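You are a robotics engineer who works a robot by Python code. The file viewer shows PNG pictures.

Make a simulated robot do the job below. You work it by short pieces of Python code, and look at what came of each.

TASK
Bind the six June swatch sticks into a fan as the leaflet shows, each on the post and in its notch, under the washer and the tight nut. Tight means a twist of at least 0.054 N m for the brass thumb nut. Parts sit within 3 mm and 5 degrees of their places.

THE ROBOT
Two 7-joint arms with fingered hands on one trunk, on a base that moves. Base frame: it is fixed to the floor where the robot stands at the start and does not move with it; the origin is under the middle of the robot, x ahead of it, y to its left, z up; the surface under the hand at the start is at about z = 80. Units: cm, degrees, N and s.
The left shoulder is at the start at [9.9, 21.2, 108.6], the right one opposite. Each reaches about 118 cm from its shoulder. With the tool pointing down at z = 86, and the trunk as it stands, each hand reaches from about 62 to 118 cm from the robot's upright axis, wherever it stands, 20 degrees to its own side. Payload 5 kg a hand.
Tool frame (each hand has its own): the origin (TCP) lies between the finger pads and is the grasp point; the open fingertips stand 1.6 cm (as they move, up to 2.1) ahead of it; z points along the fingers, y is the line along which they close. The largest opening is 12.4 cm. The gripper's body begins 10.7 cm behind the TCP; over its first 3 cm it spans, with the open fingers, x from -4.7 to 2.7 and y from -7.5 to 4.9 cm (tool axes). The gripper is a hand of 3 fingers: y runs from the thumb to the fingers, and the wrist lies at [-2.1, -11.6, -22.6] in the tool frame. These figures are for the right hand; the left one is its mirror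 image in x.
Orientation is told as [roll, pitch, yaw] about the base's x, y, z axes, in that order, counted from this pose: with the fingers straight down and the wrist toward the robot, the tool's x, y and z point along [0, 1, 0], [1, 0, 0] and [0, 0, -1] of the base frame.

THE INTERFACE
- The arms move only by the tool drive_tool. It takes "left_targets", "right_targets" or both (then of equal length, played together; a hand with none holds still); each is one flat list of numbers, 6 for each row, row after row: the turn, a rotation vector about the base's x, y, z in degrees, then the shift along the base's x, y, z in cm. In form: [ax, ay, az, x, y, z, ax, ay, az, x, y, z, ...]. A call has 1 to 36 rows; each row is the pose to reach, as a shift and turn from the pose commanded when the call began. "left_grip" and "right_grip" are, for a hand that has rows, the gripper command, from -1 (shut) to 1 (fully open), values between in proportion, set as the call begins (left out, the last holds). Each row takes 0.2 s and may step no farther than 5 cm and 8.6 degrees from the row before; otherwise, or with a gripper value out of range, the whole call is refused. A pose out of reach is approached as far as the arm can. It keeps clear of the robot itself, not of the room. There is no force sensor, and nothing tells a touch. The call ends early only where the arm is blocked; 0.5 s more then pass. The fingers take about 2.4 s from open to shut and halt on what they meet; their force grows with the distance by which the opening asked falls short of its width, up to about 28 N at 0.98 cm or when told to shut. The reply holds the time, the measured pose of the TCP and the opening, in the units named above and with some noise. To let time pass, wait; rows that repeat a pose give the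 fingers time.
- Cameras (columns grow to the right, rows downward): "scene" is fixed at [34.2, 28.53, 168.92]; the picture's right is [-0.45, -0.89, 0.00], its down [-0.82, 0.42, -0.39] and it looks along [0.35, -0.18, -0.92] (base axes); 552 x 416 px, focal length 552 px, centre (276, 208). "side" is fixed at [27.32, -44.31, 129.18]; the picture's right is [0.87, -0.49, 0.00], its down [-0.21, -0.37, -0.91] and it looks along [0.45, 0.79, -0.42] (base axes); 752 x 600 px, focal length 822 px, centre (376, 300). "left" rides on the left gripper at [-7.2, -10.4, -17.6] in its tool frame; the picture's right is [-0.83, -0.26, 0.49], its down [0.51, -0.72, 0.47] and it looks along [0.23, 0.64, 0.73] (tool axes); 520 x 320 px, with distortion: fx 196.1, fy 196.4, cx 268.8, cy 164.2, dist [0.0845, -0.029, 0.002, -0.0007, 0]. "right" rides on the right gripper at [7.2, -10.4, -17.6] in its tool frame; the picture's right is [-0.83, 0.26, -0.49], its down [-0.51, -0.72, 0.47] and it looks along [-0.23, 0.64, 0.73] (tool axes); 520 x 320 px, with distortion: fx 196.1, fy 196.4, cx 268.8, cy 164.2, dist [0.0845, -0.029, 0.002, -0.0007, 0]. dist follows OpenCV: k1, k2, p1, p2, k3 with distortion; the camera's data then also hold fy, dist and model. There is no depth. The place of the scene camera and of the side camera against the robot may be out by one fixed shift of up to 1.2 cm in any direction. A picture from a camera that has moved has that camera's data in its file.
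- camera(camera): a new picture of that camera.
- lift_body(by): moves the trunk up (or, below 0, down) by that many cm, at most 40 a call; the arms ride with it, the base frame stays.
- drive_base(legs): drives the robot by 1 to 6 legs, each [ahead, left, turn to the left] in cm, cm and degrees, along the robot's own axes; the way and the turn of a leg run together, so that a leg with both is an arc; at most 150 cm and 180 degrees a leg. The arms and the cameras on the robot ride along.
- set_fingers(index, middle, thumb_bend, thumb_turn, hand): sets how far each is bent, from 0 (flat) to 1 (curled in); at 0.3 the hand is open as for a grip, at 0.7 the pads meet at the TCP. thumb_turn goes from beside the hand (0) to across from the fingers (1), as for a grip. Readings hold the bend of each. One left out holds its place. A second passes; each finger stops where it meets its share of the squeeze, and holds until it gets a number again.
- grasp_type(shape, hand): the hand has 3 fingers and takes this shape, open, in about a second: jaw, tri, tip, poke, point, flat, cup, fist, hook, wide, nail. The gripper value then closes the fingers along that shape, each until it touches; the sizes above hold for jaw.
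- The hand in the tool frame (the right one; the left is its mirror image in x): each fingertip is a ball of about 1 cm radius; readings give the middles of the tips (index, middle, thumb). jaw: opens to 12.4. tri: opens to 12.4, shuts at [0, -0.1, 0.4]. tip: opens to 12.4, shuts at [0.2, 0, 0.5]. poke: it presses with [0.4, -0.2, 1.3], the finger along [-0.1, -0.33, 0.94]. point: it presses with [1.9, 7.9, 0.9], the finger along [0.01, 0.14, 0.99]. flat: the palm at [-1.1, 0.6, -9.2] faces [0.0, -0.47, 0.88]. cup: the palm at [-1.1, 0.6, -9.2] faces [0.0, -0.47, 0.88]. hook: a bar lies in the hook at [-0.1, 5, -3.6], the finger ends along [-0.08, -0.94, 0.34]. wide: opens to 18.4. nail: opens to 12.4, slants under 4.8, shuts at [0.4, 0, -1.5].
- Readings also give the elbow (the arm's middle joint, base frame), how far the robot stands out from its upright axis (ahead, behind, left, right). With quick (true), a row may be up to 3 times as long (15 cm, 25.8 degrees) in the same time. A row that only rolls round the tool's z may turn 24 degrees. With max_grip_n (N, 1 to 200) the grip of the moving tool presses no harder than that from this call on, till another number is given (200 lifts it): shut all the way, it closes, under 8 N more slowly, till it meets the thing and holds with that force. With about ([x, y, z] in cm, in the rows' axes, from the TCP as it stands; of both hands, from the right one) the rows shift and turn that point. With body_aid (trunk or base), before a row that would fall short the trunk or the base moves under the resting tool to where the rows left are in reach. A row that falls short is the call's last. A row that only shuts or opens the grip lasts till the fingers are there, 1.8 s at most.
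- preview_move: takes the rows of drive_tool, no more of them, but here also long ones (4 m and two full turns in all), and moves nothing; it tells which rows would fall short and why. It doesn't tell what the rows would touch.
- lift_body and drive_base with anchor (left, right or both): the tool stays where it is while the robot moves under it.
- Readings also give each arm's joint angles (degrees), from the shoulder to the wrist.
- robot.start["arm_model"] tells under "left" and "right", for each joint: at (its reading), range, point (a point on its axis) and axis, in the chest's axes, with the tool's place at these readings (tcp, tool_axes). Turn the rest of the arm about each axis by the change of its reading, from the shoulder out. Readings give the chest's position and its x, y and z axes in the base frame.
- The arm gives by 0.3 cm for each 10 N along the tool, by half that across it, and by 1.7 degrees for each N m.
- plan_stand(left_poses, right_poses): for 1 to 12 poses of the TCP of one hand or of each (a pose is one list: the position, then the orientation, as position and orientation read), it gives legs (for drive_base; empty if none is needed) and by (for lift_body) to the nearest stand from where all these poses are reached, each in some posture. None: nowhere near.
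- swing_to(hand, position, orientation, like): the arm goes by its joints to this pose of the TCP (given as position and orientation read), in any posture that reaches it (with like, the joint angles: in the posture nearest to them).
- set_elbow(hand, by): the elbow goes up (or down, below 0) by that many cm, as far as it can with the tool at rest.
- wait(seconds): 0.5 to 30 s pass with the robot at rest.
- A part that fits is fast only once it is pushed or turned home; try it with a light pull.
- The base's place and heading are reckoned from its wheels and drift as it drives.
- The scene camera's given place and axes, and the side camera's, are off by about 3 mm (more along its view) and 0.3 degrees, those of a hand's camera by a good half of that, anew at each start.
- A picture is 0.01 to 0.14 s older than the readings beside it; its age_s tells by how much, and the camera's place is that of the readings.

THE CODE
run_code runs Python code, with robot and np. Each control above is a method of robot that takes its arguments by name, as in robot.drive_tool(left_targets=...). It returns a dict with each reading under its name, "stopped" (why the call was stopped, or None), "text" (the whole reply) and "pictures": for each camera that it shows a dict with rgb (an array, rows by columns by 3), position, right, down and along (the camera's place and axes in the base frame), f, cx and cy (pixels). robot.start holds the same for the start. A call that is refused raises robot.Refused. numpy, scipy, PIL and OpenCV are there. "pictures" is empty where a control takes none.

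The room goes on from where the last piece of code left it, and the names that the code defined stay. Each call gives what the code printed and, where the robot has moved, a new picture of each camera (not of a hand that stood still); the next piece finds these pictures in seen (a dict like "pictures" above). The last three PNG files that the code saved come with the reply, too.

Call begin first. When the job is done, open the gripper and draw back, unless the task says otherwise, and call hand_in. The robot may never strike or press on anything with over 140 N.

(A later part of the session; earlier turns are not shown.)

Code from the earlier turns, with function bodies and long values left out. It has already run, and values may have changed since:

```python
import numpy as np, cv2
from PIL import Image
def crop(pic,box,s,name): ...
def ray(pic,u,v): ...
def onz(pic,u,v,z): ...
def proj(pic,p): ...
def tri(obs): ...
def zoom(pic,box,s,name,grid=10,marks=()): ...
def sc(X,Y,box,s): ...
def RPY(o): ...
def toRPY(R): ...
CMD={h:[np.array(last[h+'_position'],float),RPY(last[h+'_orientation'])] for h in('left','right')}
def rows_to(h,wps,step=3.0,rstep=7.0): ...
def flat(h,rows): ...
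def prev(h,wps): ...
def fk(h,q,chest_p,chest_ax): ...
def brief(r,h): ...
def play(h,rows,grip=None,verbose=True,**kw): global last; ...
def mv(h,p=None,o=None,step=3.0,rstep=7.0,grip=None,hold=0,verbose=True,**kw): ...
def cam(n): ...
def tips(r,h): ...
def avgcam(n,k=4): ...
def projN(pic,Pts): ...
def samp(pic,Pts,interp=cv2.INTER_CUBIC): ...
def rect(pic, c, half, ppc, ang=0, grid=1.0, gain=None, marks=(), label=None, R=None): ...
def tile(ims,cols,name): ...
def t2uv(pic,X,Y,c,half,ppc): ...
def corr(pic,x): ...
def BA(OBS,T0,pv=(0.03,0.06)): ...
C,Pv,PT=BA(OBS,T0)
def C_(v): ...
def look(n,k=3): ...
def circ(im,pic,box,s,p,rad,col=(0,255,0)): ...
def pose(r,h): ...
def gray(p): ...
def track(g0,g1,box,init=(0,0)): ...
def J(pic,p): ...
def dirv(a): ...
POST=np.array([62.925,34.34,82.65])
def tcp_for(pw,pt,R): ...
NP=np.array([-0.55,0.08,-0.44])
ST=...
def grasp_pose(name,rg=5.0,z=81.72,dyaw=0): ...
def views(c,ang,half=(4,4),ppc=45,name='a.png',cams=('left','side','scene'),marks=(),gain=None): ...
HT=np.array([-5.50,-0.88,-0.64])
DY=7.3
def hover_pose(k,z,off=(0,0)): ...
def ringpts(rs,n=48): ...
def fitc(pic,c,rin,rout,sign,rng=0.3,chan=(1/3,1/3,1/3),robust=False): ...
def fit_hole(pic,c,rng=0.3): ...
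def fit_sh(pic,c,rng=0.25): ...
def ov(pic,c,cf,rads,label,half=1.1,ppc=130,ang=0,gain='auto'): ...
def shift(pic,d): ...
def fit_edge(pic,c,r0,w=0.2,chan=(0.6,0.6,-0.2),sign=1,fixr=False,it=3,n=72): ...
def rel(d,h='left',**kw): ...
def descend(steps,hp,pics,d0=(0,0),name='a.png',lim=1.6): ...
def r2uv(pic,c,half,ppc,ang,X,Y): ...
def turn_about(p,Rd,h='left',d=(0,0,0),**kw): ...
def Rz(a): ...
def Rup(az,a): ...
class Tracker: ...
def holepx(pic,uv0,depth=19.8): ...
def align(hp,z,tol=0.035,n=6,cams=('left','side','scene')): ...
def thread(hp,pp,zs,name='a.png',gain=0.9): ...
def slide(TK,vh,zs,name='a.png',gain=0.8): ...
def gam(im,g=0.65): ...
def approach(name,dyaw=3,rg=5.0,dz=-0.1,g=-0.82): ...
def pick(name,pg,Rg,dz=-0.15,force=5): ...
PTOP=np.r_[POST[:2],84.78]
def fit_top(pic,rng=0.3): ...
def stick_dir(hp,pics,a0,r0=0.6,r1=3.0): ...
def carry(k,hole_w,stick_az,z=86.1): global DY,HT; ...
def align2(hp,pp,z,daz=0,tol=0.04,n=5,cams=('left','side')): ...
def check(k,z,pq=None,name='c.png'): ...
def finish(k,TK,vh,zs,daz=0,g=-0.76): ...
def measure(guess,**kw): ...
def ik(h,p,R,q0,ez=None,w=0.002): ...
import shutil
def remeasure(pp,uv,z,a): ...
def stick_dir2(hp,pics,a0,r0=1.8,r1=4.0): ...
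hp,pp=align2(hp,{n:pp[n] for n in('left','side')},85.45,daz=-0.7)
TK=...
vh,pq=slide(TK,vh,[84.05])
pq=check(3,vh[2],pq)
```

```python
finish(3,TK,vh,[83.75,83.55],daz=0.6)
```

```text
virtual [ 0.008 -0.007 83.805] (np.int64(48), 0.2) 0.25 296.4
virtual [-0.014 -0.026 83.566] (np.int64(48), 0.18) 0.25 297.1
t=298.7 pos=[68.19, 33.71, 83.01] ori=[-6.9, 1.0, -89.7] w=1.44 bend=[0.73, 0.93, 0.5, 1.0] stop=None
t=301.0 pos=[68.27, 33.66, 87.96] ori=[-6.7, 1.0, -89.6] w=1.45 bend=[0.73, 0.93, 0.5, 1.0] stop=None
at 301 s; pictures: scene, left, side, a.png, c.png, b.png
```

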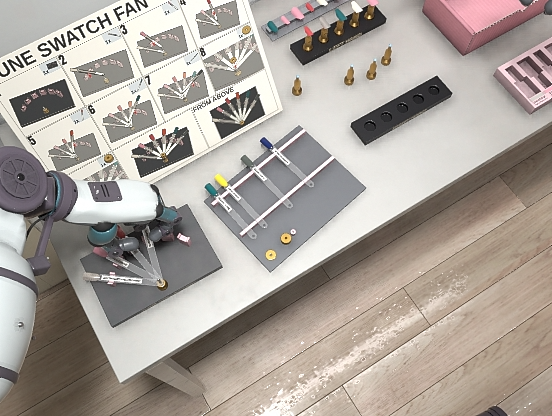

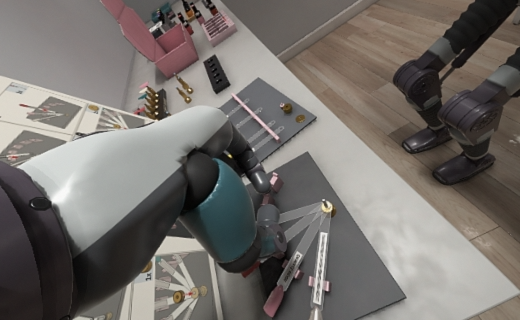

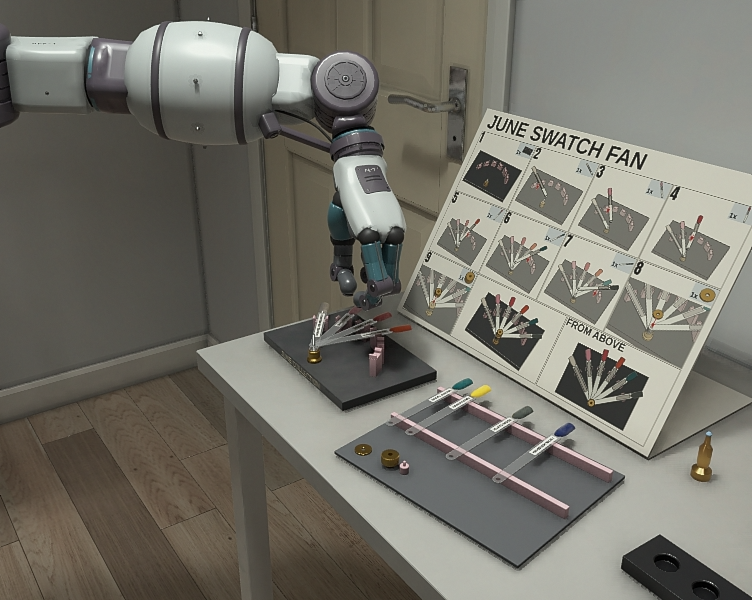

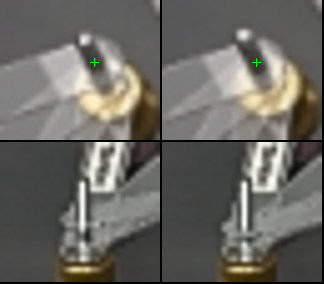

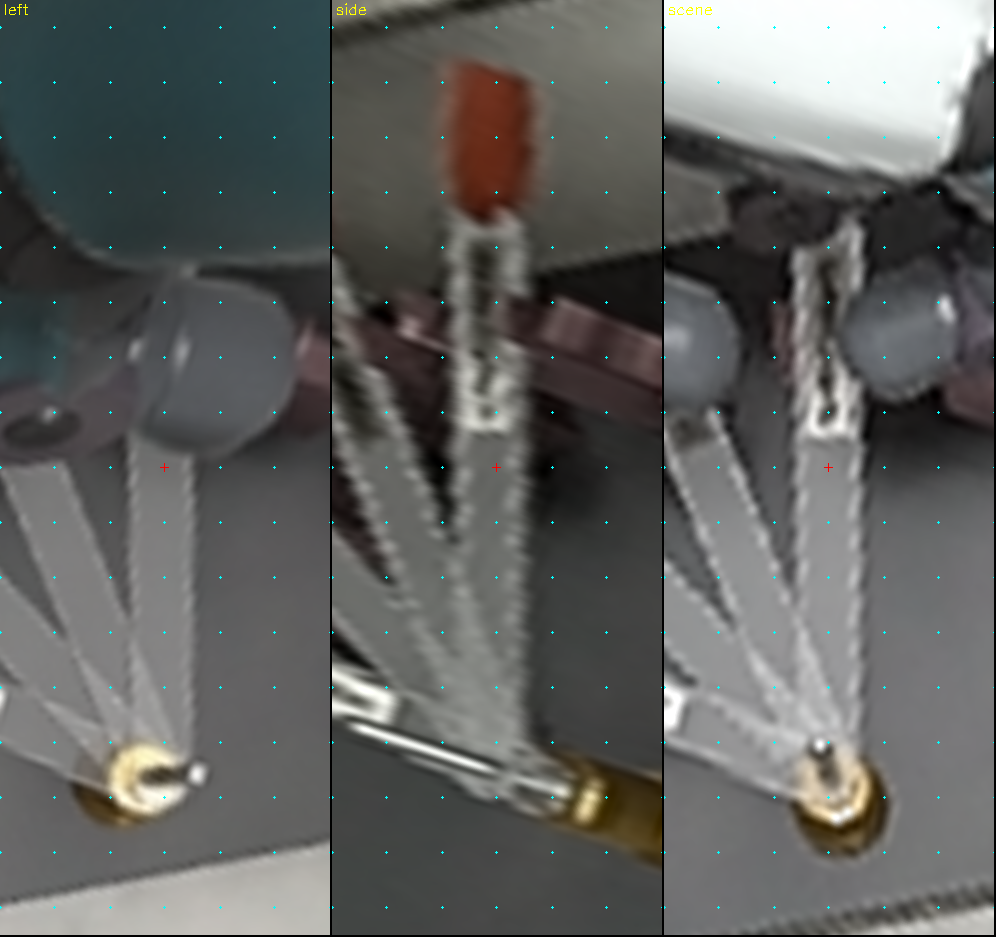

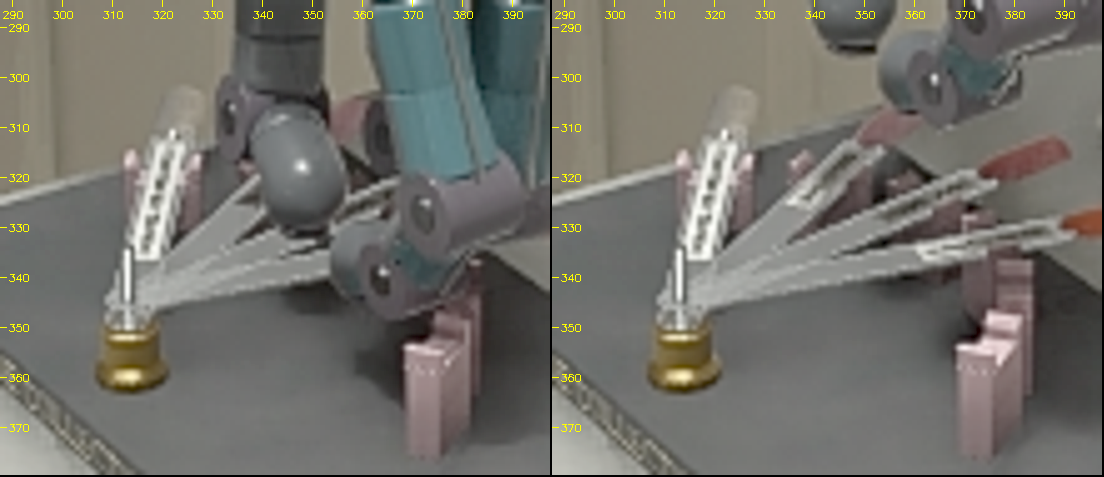

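```python
pg,Rg=approach('teal',dyaw=5)
shutil.copy('a.png','b.png')
p3=pick('teal',pg,Rg,dz=-0.03)
```

```text
t=304.6 pos=[69.04, 18.97, 81.91] ori=[0.0, 0.2, -71.0] w=1.13 bend=[0.73, 0.93, 0.5, 1.0] stop=None
[69.018 18.964 81.28 ] [[-0.5, 1.65, -1.4], [1.33, -0.41, -5.72], [-0.28, -1.71, -1.67]] [-45.2, 120.1, 71.0, 109.9, 109.3, -44.9, -31.1]
t=305.6 pos=[69.04, 18.88, 81.47] ori=[0.0, 0.1, -71.0] w=1.19 bend=[0.73, 0.93, 0.5, 1.0] stop=None
t=307.7 pos=[69.03, 18.91, 81.47] ori=[0.0, 0.2, -71.0] w=0.0 bend=[0.76, 0.95, 0.55, 1.0] stop=None
[[-0.58, 0.79, -1.5], [1.35, -0.42, -6.16], [-0.36, -0.9, -1.66]]
t=309.9 pos=[68.97, 18.77, 84.21] ori=[0.0, 0.2, -70.6] w=0.0 bend=[0.75, 1.0, 0.55, 1.0] stop=None
[[-0.58, 0.79, -1.5], [1.38, -0.37, -6.85], [-0.36, -0.9, -1.66]]
at 310 s; pictures: scene, left, side, b.png, a.png
```

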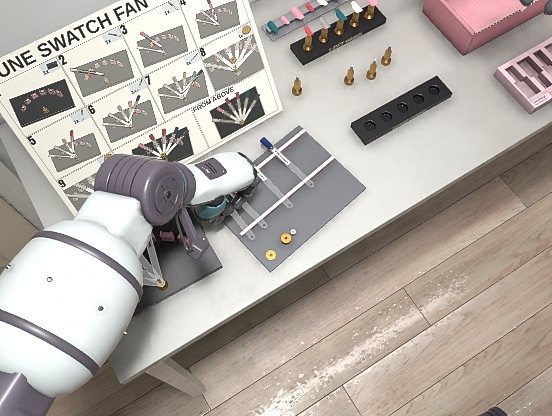

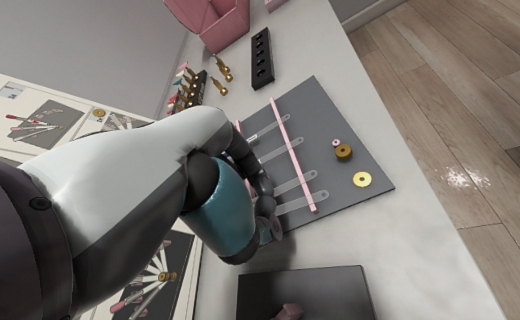

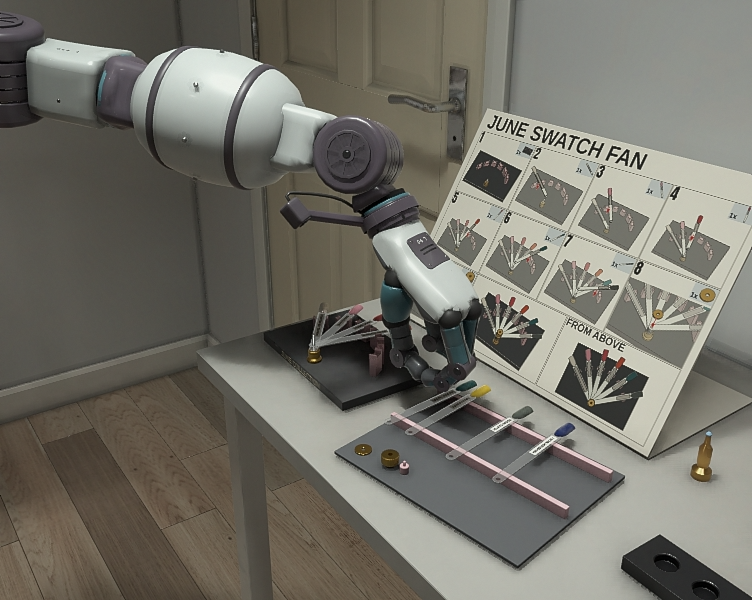

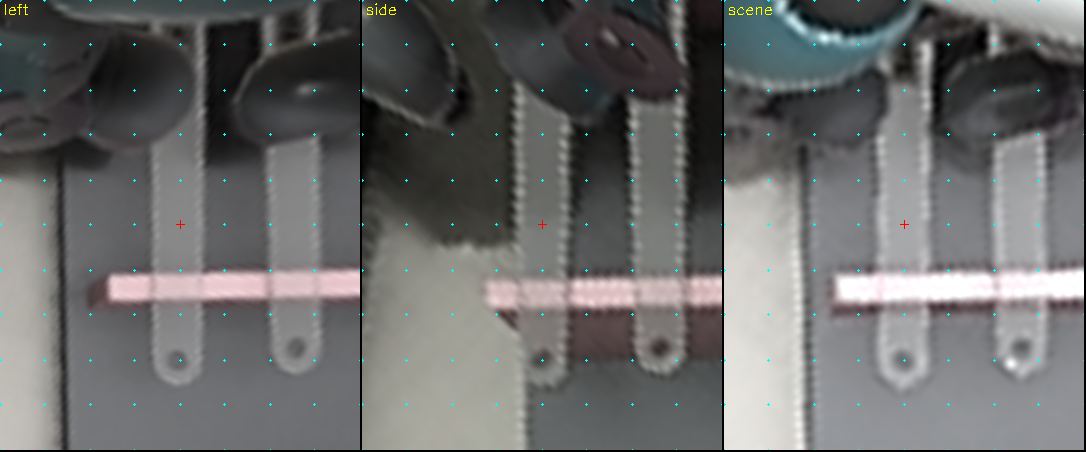

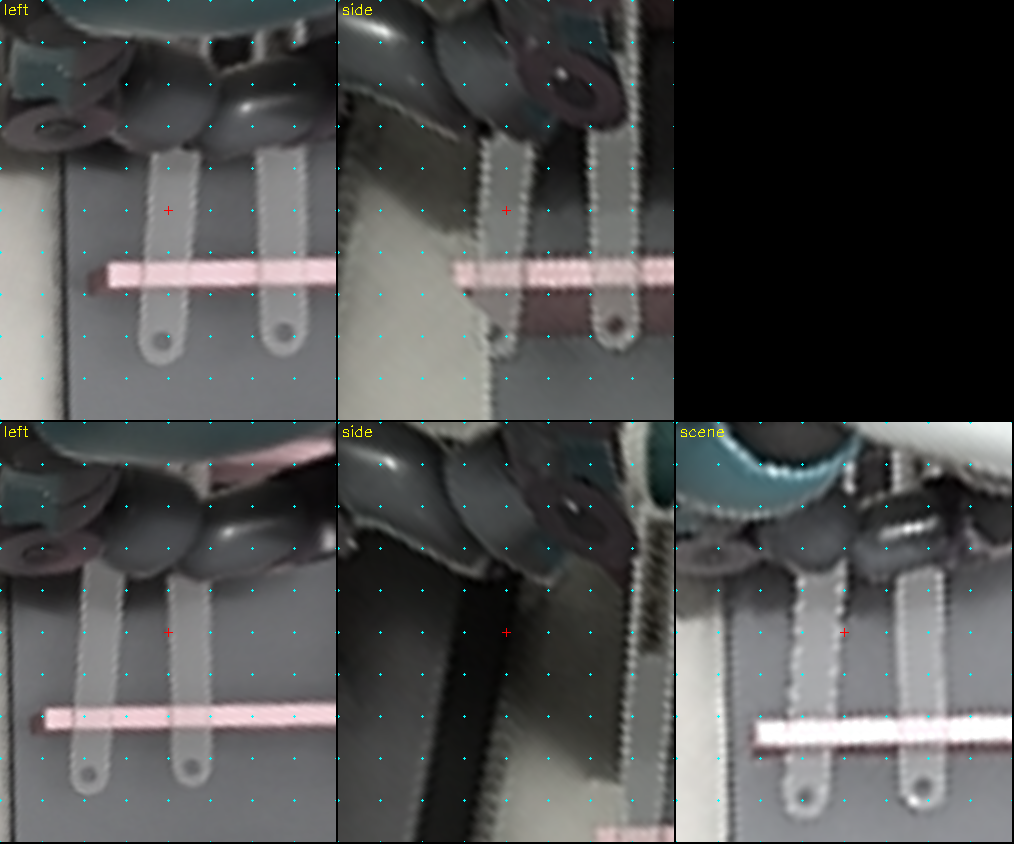

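```python
mv('left',[66,27,92],[0,0,-60],grip=-0.82)
pp={n:look(n) for n in('scene','side','left')}
for nm in('teal','yel','slate'):
    h,q=fit_hole(pp['scene'],ST[nm][0],0.5); az,el=stick_dir(h,{'scene':pp['scene'],'side':pp['side']},ST[nm][1],r0=2.2,r1=5.5); print(nm,h,ST[nm])
tile([rect(pp[n],ST['teal'][0]+dirv(14.3)*5.5+dirv(-75.7)*1.5,(8.5,4),60,ang=14.3,label=n) for n in('scene','side')],2,'a.png')
```

```text
t=311.2 pos=[66.06, 26.93, 91.98] ori=[-0.1, 0.2, -60.1] w=1.04 bend=[0.73, 0.93, 0.5, 1.0] stop=None
dir 10.1 pitch -0.9 {'scene': array([96.2 , 10.3 , -0.03]), 'side': array([51.12,  9.05,  0.07])}
teal [63.619 17.762 81.923] (array([63.681, 17.472, 81.923]), 14.3)
dir 15.0 pitch -0.2 {'scene': array([97.21, 15.05, -0.  ]), 'side': array([117.01,  14.8 ,   0.02])}
yel [64.565 15.012 81.914] (array([64.603, 14.874, 81.914]), 15.3)
dir 14.7 pitch -1.2 {'scene': array([99.43, 15.1 , -0.05]), 'side': array([103.6 ,  13.6 ,   0.05])}
slate [65.865  9.476 81.93 ] (array([65.847,  9.538, 81.93 ]), 14.1)
at 311 s; pictures: scene, left, side, a.png
```

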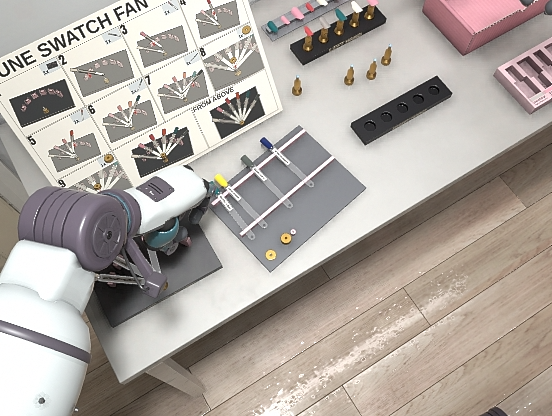

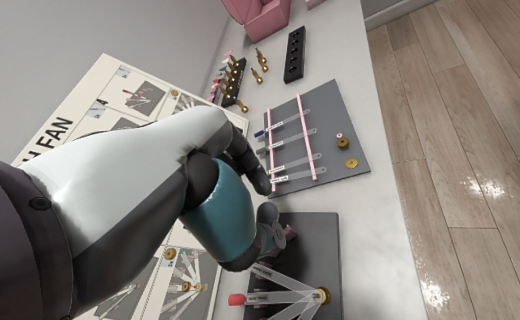

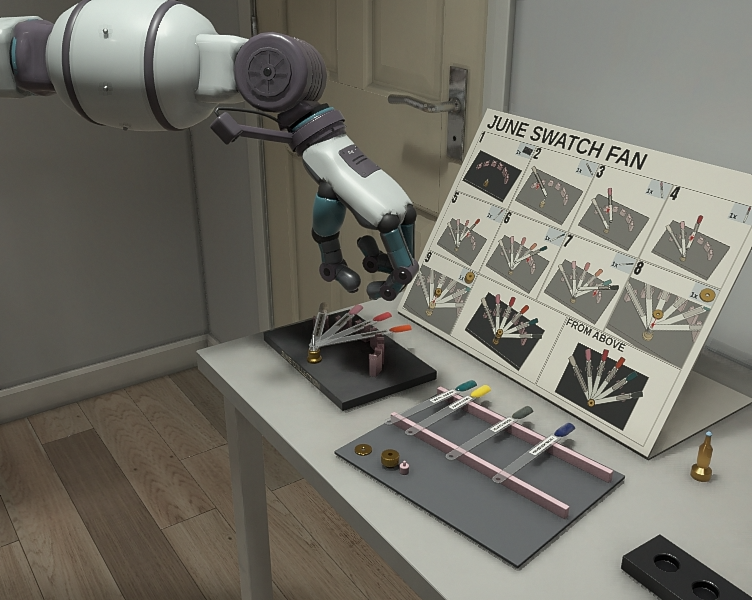

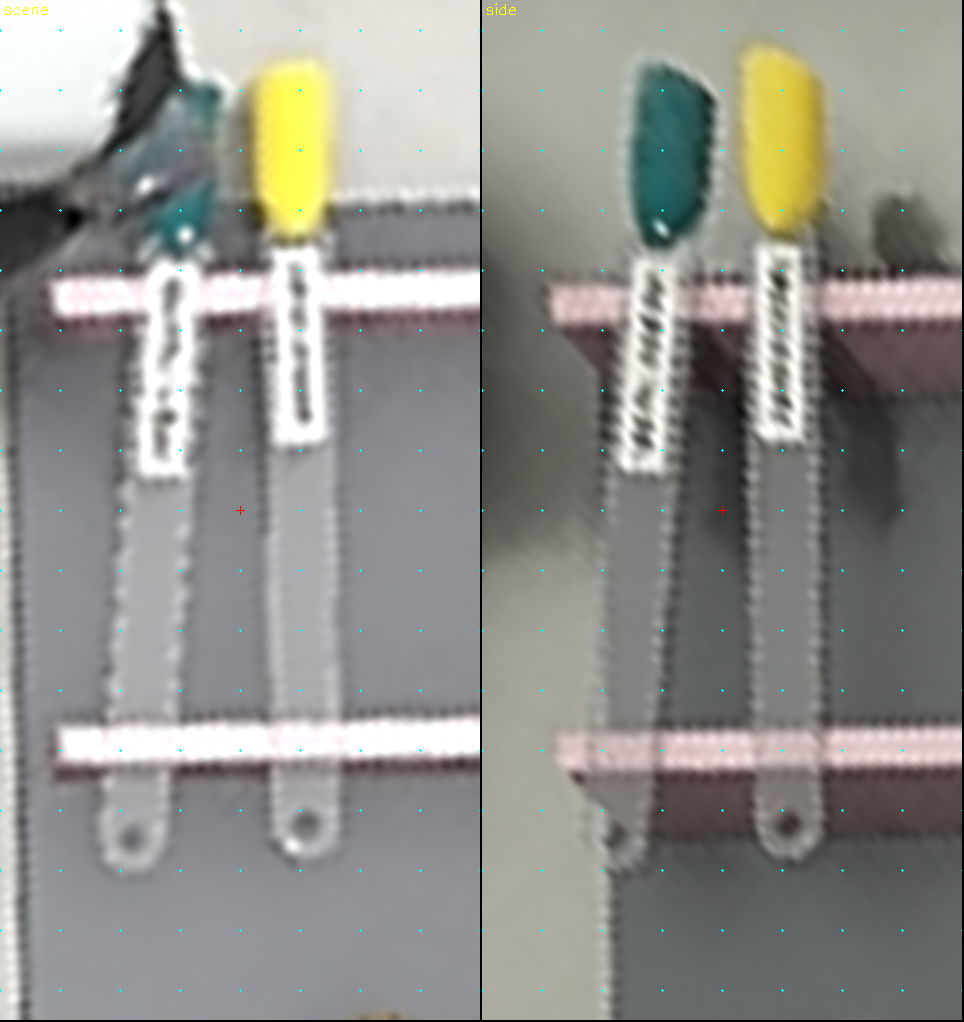

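```python
ST['teal']=(np.array([63.62,17.76,81.92]),10.2); ST['yel']=(np.array([64.565,15.01,81.92]),15.1)
Ry=RPY([0,0,15.1-90]); pw=ST['yel'][0]+5.3*dirv(15.1)+0.65*dirv(-74.9); py=tcp_for(pw,NP,Ry); print(py)
mv('left',py+[0,0,4],Ry,grip=-0.93,verbose=False)
mv('left',py+[0,0,0.5],Ry,step=1.0,verbose=False)
r=mv('left',py+[0,0,-0.17],Ry,step=0.2)
r=rel(1.1*dirv(-74.4),step=0.2)
rel([0,0,0.7],step=0.25,verbose=False); rel([0,0,3],step=1)
mv('left',[66,29,92],[0,0,-60],grip=-0.80)
pp={n:look(n) for n in('scene','side')}
tile([rect(pp[n],PT['teal']+dirv(14.3)*5.5+dirv(-75.7)*1.5,(8.5,4),60,ang=14.3,label=n) for n in('scene','side')],2,'a.png')
```

```text
[70.362 15.984 81.48 ]
t=314.9 pos=[70.39, 15.77, 81.43] ori=[0.3, 0.1, -74.9] w=0.45 bend=[0.74, 0.93, 0.51, 1.0] stop=None
t=316.3 pos=[70.82, 14.93, 81.43] ori=[0.3, 0.1, -74.9] w=0.45 bend=[0.74, 0.93, 0.51, 1.0] stop=None
t=318.3 pos=[70.62, 14.77, 84.91] ori=[0.3, 0.1, -74.9] w=0.45 bend=[0.74, 0.93, 0.51, 1.0] stop=None
t=319.9 pos=[65.96, 28.86, 92.05] ori=[0.0, 0.1, -59.8] w=1.05 bend=[0.73, 0.93, 0.5, 1.0] stop=None
at 320 s; pictures: scene, left, side, a.png
```

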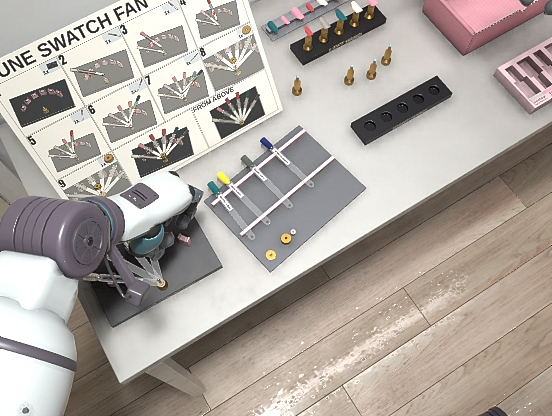

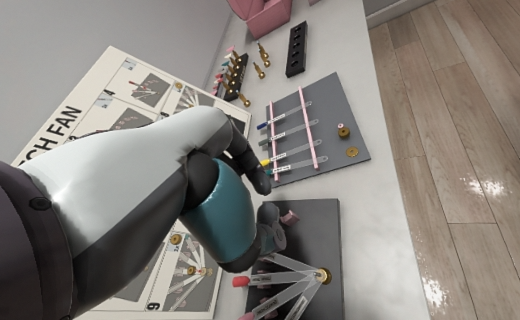

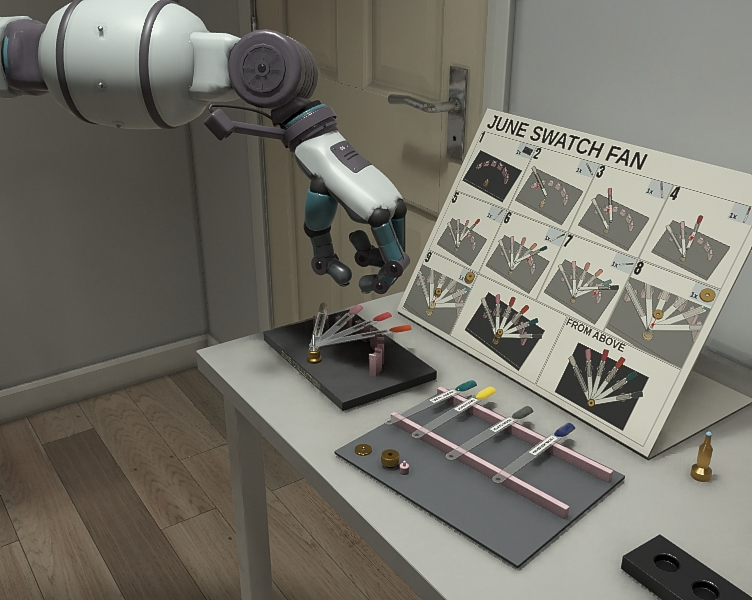

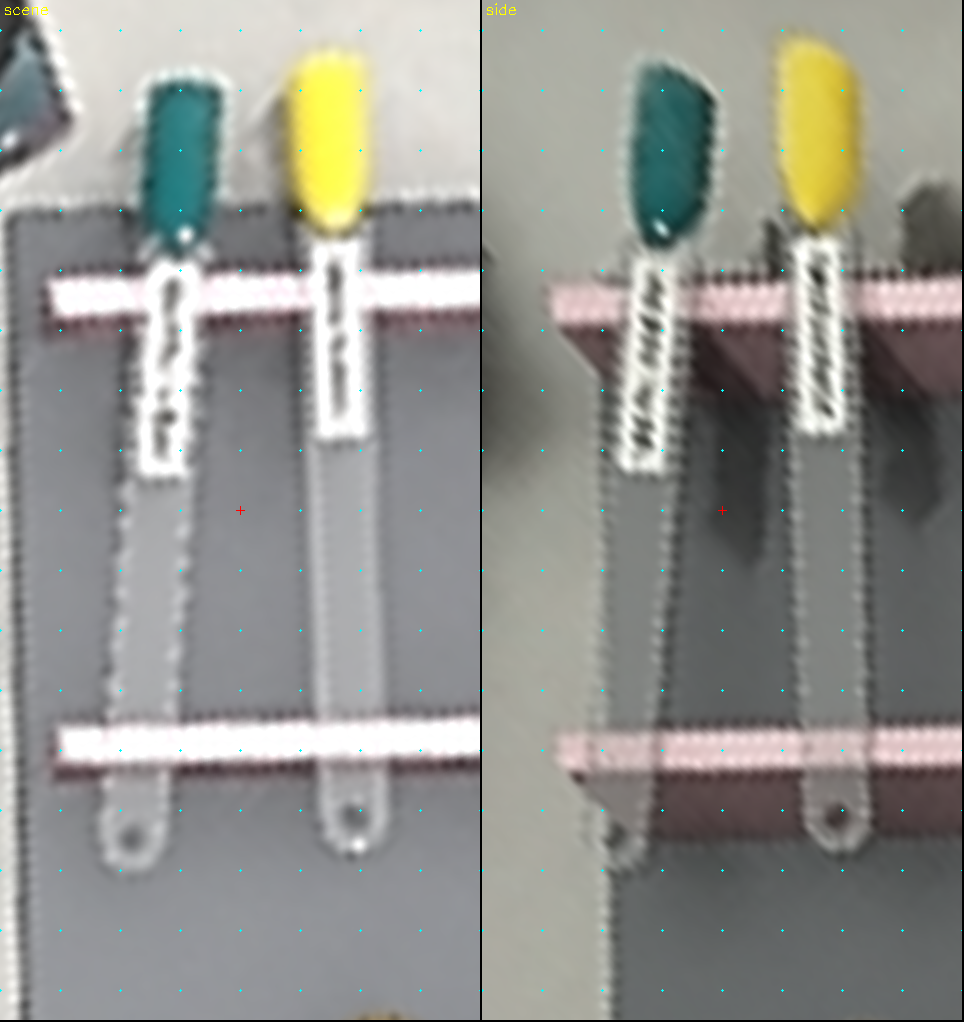

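```python
def pick(name,pg,Rg,dz=-0.06,force=5):
    hole,a=ST[name]; c=hole+dirv(a)*3
    r=mv('left',pg+[0,0,dz],Rg,step=0.25,hold=0)
    if r['left_position'][2]>pg[2]+0.07: r=rel([0,0,-0.1])
    if r['left_position'][2]>pg[2]+0.1: print('too high'); return
    r=mv('left',grip=-1,hold=4,max_grip_n=force); print(r['left_fingertips'])
    p2={n:look(n,2) for n in('left','side')}
    r=mv('left',pg+[0,0,0.6],Rg,step=0.25,verbose=False)
    r=mv('left',pg+[0,0,3.0],Rg,step=0.8); print(r['left_fingertips'])
    p3={n:look(n,2) for n in('left','side','scene')}
    tile([rect(p2[n],c,(5,4),42,ang=a,label=n) for n in p2]+[np.zeros((10,10,3),np.uint8)]+[rect(p3[n],c+[0,0,3.1],(5,4),42,ang=a,label=n) for n in p3],3,'a.png')
    return p3
pg,Rg=approach('teal',dyaw=6)
shutil.copy('a.png','b.png')
p3=pick('teal',pg,Rg,dz=-0.06)
```

```text
t=323.6 pos=[69.11, 18.84, 81.95] ori=[0.2, 0.1, -73.5] w=1.15 bend=[0.73, 0.93, 0.5, 1.0] stop=None
[69.047 18.876 81.28 ] [[-0.54, 1.6, -1.36], [1.3, -0.37, -5.7], [-0.23, -1.58, -1.73]] [-46.8, 120.6, 72.3, 108.9, 110.6, -45.9, -34.7]
t=324.6 pos=[69.11, 18.92, 81.29] ori=[0.2, 0.1, -73.5] w=1.15 bend=[0.73, 0.93, 0.5, 1.0] stop=None
t=326.2 pos=[69.11, 18.91, 81.3] ori=[0.2, 0.1, -73.5] w=0.33 bend=[0.75, 0.99, 0.51, 1.0] stop=None
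[[-0.57, 1.12, -1.48], [1.27, -0.4, -6.75], [-0.19, -1.35, -1.71]]
t=328.2 pos=[69.05, 18.86, 84.44] ori=[0.3, 0.1, -73.5] w=0.33 bend=[0.75, 1.0, 0.51, 1.0] stop=None
[[-0.57, 1.12, -1.48], [1.3, -0.37, -6.92], [-0.19, -1.35, -1.71]]
at 328 s; pictures: scene, left, side, b.png, a.png
```

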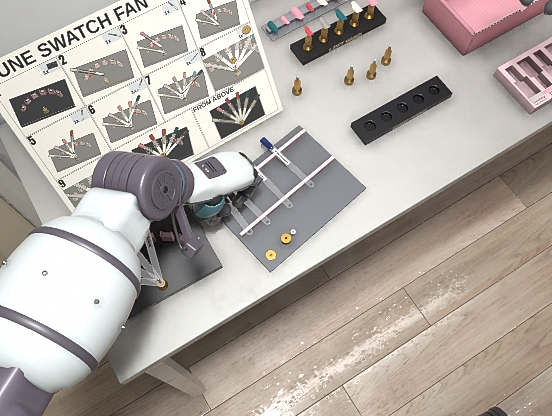

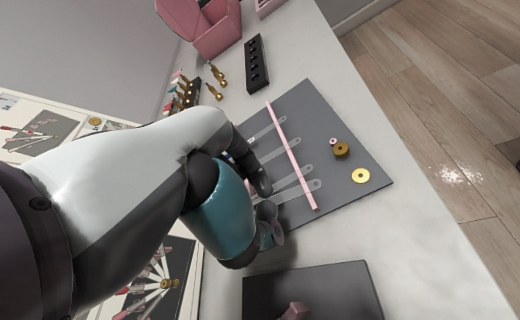

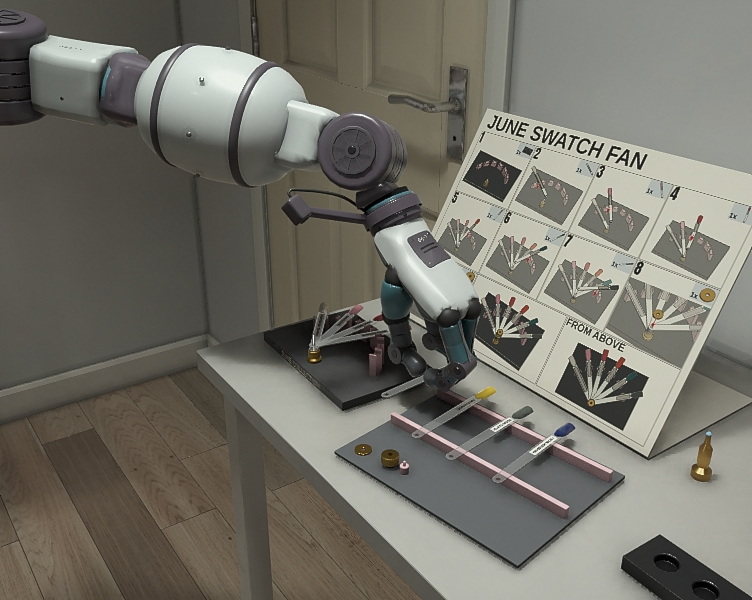

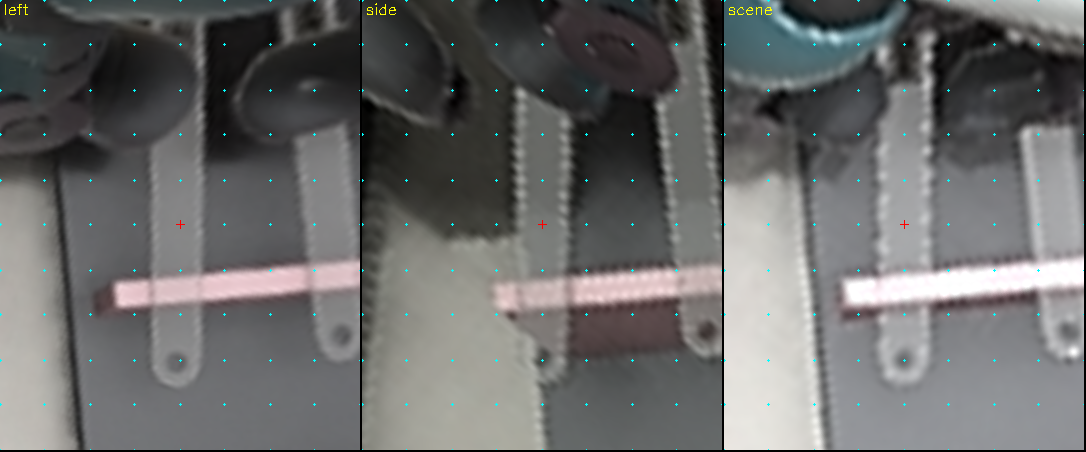

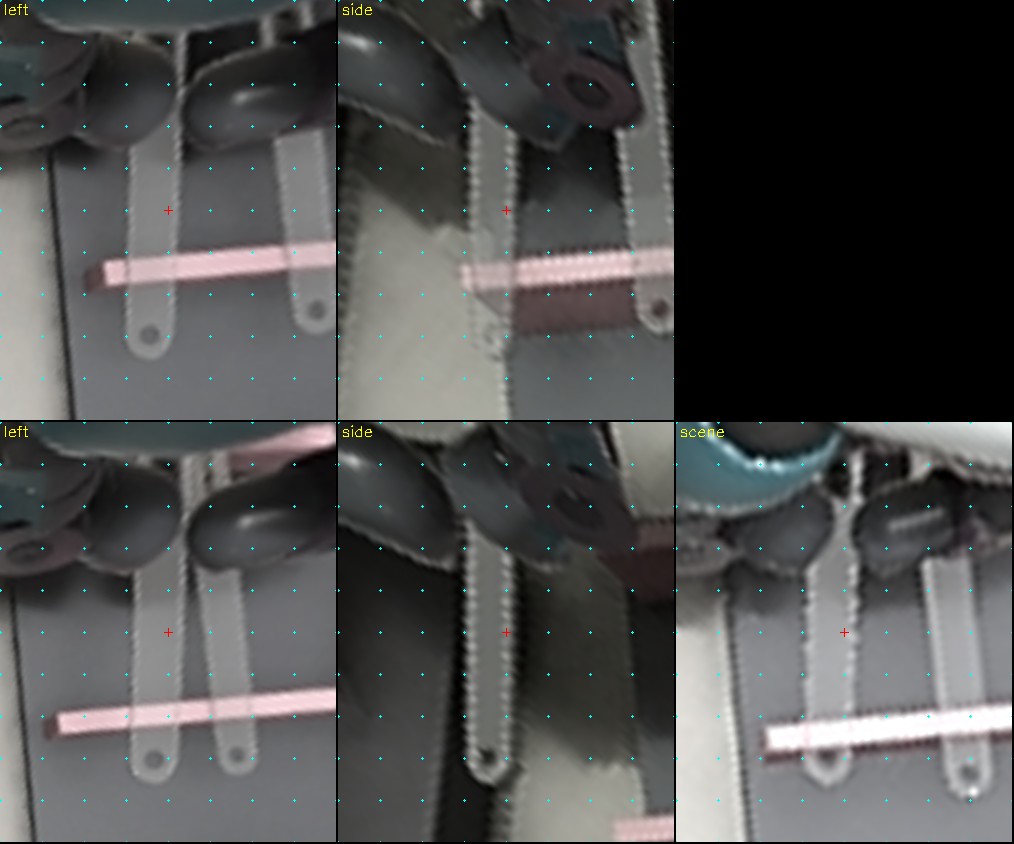

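```python
def carry(k,hole_w,stick_az,z=86.5):
    global HT,DY
    p0,Ra=CMD['left']; HT=Ra.T@(hole_w-p0); DY=toRPY(Ra)[2]+90-stick_az; print('HT',HT,'DY',DY)
    ph,Rh=hover_pose(k,z)
    mv('left',np.r_[p0[:2],87.5],step=1.5,verbose=False)
    mv('left',np.r_[ph[:2],87.5],Rh,step=2.0,rstep=4,verbose=False)
    r=mv('left',ph,Rh,step=0.8,hold=0); print(r['left_joint angles'],r['left_elbow'])
    pp={n:look(n) for n in('left','side','scene')}
    uv,q=holepx(pp['left'],(316.5,184.5),depth=19.9); print('hole px',uv)
    o,d=ray(pp['left'],*uv); u,v=proj(pp['side'],PTOP).astype(int)
    Image.fromarray(gam(zoom(pp['side'],(u-20,v-30,u+40,v+15),14,None,marks=[o+d*(zz-o[2])/d[2] for zz in(85.5,86,86.5)]))).save('a.png')
    check(k,z,pp)
    return pp,uv
hw=ST['teal'][0]+0.38*dirv(100.2); hw[2]=85.0
pp,uv=carry(4,hw,9.0)
```

```text
HT [-5.483 -0.821 -0.72 ] DY 7.200000000000003
t=332.9 pos=[67.72, 31.27, 85.81] ori=[-0.2, 0.1, -112.4] w=0.26 bend=[0.74, 1.0, 0.51, 1.0] stop=None
[-48.8, 118.2, 78.9, 94.7, 129.3, -79.4, -85.3] [35.1, 61.64, 112.85]
hole px [317.112 185.088]
at 333 s; pictures: scene, left, side, a.png, c.png
```

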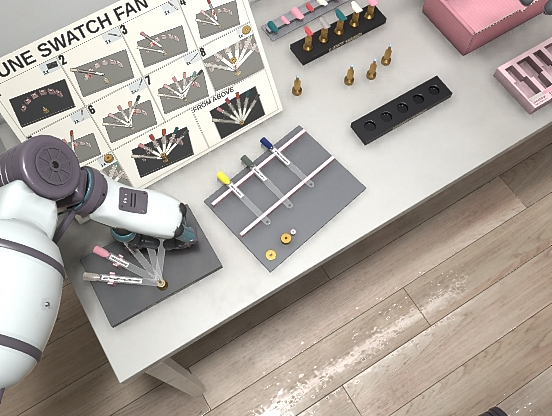

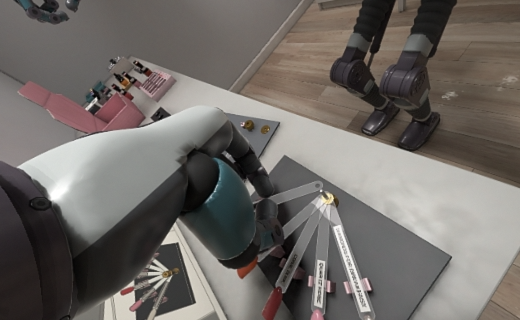

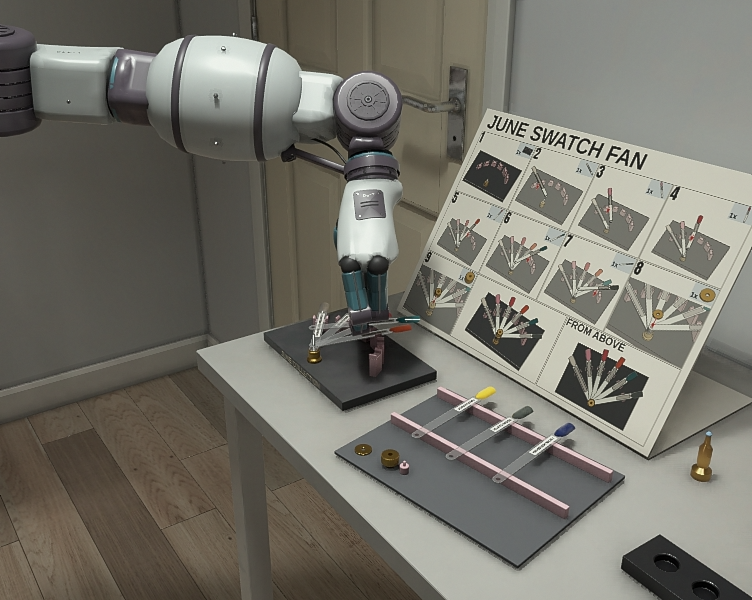

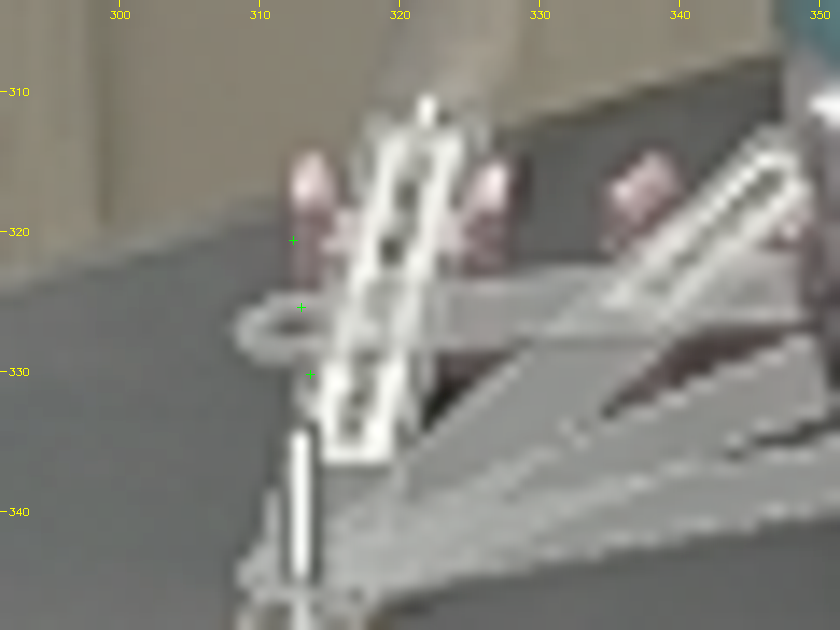

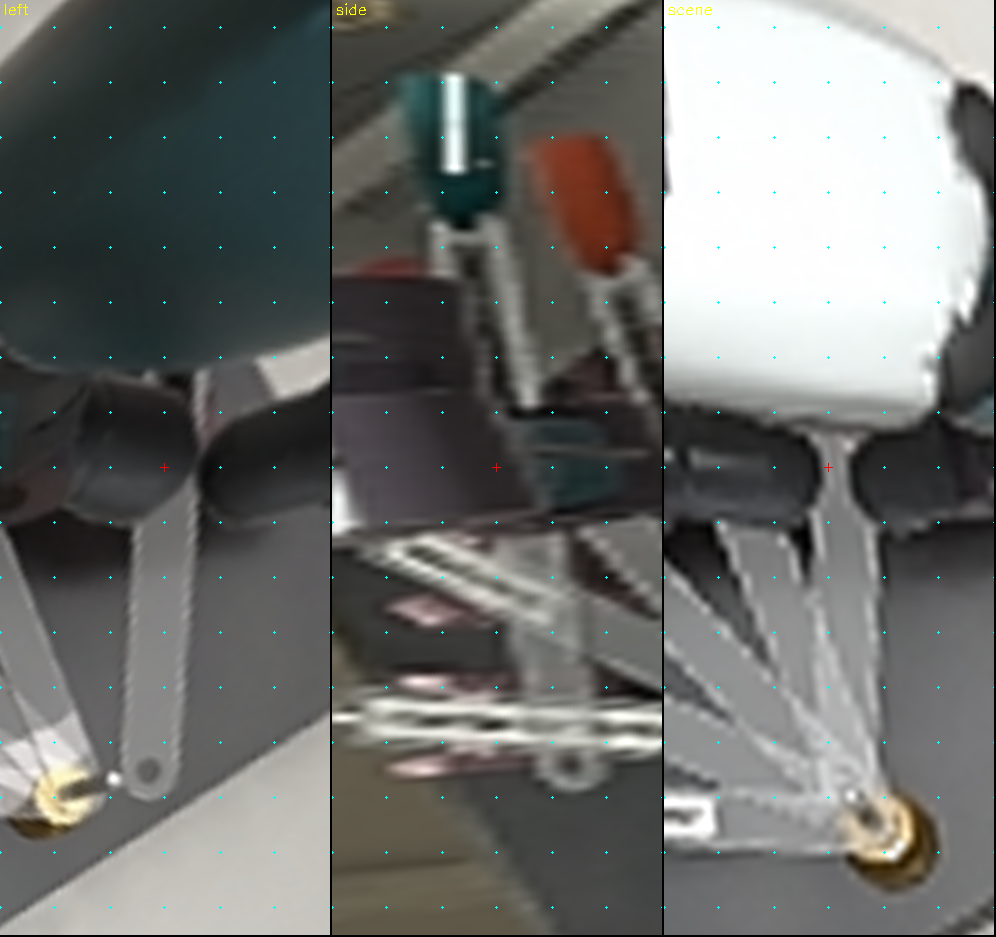

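```python
hp,p2=measure(onz(pp['left'],*uv,85.85),pics={n:pp[n] for n in('left','side')},cams=('left','side'),rng=0.2,name='b.png')
pp['left']=p2['left']; az,el=stick_dir2(hp,pp,-29.6)
turn_about(hp,Rup(-29.6,-(el-2))@Rz(-29.6-az),d=np.r_[POST[:2]-hp[:2],86.05-hp[2]],rstep=3)
hp,pp=measure(np.r_[POST[:2],86.05],cams=('left','side'))
pp['scene']=look('scene'); az,el=stick_dir2(hp,pp,-29.6)
_=check(4,hp[2],pp)
```

```text
left cam corr [-0.114 -0.026  0.   ] 142.47
hole z 85.88 off [-0.048 -0.107] res [-0.3  0.1 -0.2  0. ] leftpx [317.06 185.12] w 0.26 t 332.9
   on left ray [-0.082 -0.101 85.884]
dir,pitch [214.  -31.1   6. ]
t=333.7 pos=[67.73, 31.84, 85.62] ori=[-3.6, 0.5, -110.8] w=0.26 bend=[0.74, 1.0, 0.51, 1.0] stop=None
left cam corr [-0.01  -0.082  0.   ] 106.67
hole z 86.05 off [0.03  0.177] res [ 0. -0.  0. -0.] leftpx [317.2 185.2] w 0.26 t 333.7
   on left ray [ 0.028  0.175 86.05 ]
dir,pitch [218.8 -30.1   2. ]
at 334 s; pictures: scene, left, side, b.png, a.png, c.png
```

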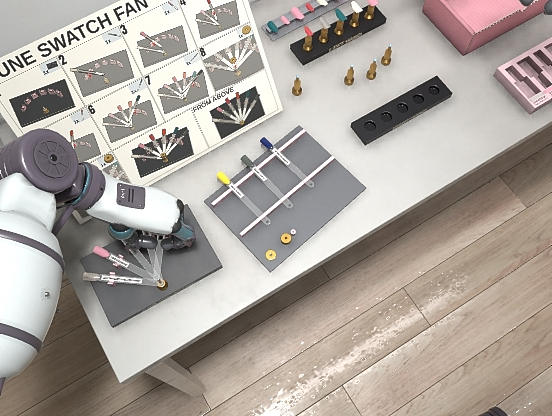

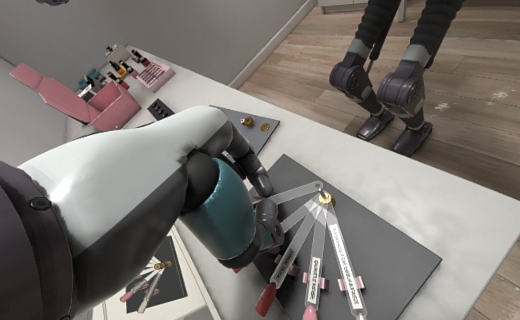

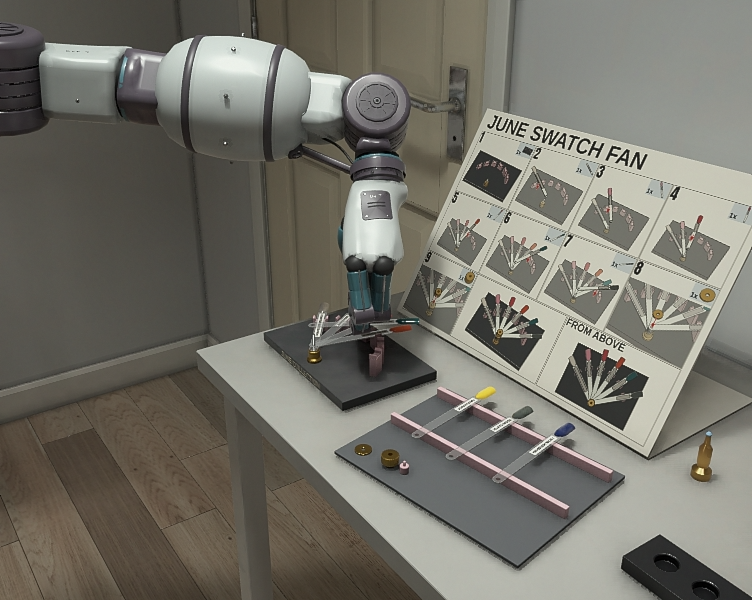

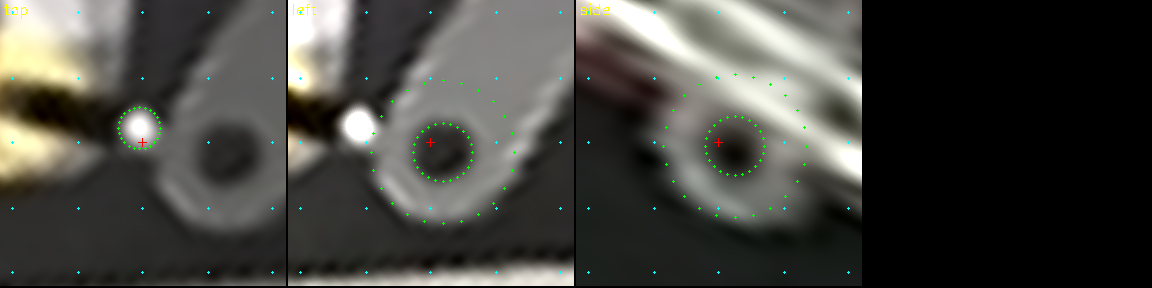

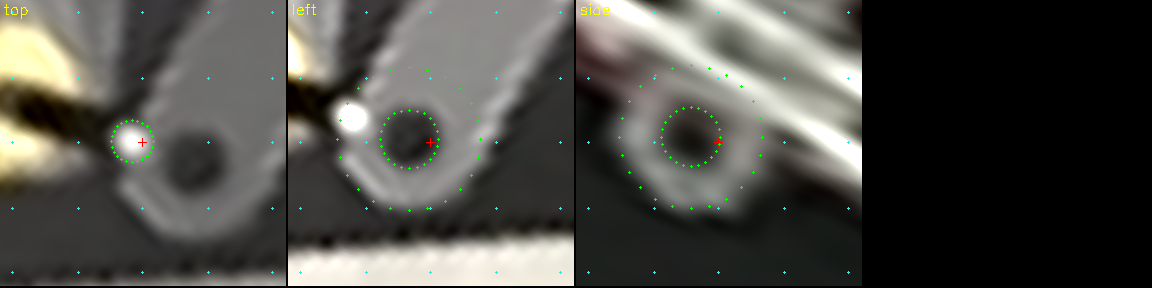

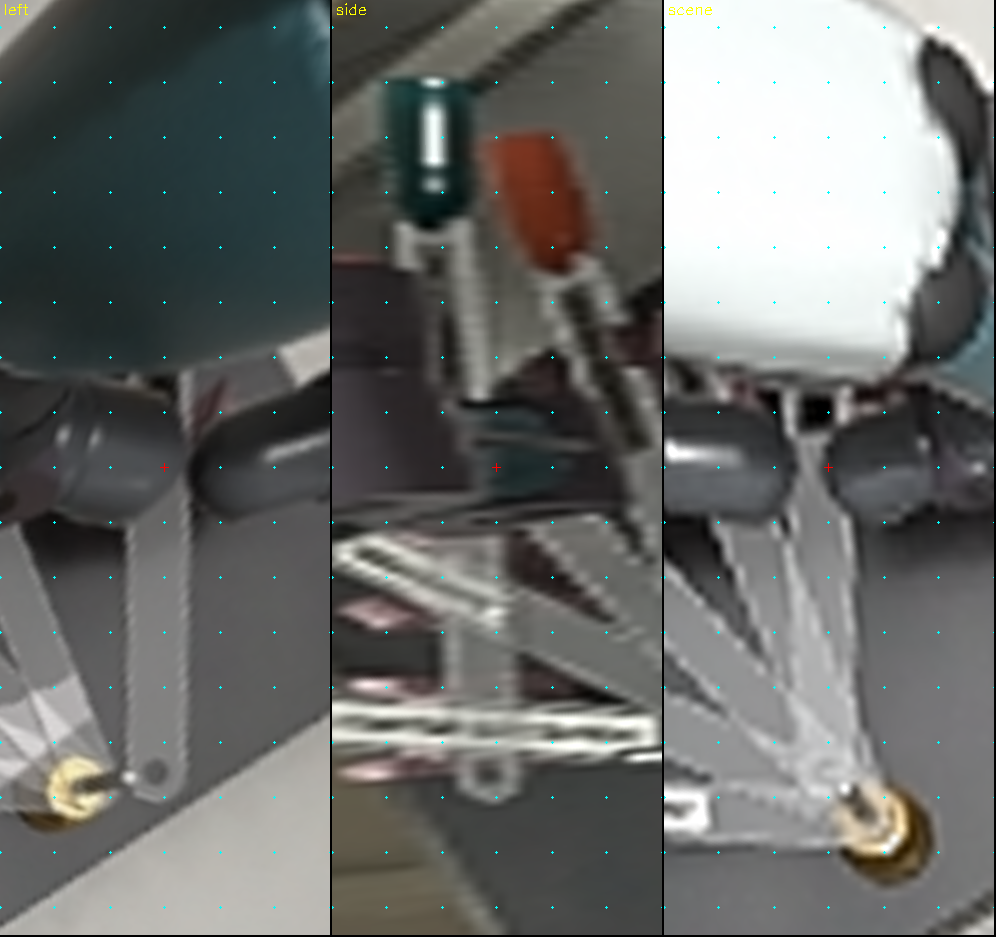

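```python
NPLACED=4
_T=Tracker
class Tracker(_T):
    def __init__(s,pic,hole,excl=None):
        _T.__init__(s,pic,hole,excl)
        for i,(u,v) in enumerate(s.uv):
            for k in range(NPLACED-1,-1,-1):
                p=onz(pic,u,v,82.85+0.2*k); d=p-POST; a=58.4-22*k
                if -0.6<d@dirv(a)<13 and abs(d@dirv(a+90))<1.0: s.P[i]=p; break
hp,pp=align2(hp,{n:pp[n] for n in('left','side')},85.45,daz=0.5)
if np.linalg.norm(hp[:2]-POST[:2])<0.07 and abs(hp[2]-85.45)<0.2:
    vh,TK=thread(hp,pp,[85.2,85.0,84.85,84.7,84.5],'b.png',gain=0.8)
```

```text
virtual [ 0.049 -0.086 85.541] (np.int64(61), 0.08)
hole z 85.52 off [ 0.024 -0.07 ] res [ 0.2 -0.1  0.2 -0. ] leftpx [317.32 185.26] w 0.26 t 334.4
   on left ray [ 0.054 -0.08  85.524]
  virtual [-0.043 -0.075 85.52 ] (np.int64(61), 0.09)
hole z 85.51 off [-0.043 -0.068] res [ 0.1 -0.   0.1 -0. ] leftpx [317.22 185.29] w 0.26 t 334.8
   on left ray [-0.037 -0.078 85.511]
  virtual [-0.023  0.019 85.512] (np.int64(61), 0.08)
hole z 85.51 off [-0.01  0.03] res [-0.  0. -0.  0.] leftpx [317.25 185.34] w 0.26 t 335.2
   on left ray [-0.012  0.028 85.507]
virtual [ 0.085  0.032 85.136] (np.int64(57), 0.05) 0.26 336.0
virtual [ 0.015  0.007 85.061] (np.int64(57), 0.06) 0.26 336.5
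virtual [-0.075 -0.021 84.865] (np.int64(57), 0.08) 0.26 337.0
virtual [-0.061  0.035 84.741] (np.int64(57), 0.09) 0.27 337.5
virtual [ 0.059  0.058 84.423] (np.int64(57), 0.1) 0.27 338.1
at 338 s; pictures: scene, left, side, a.png, b.png
```

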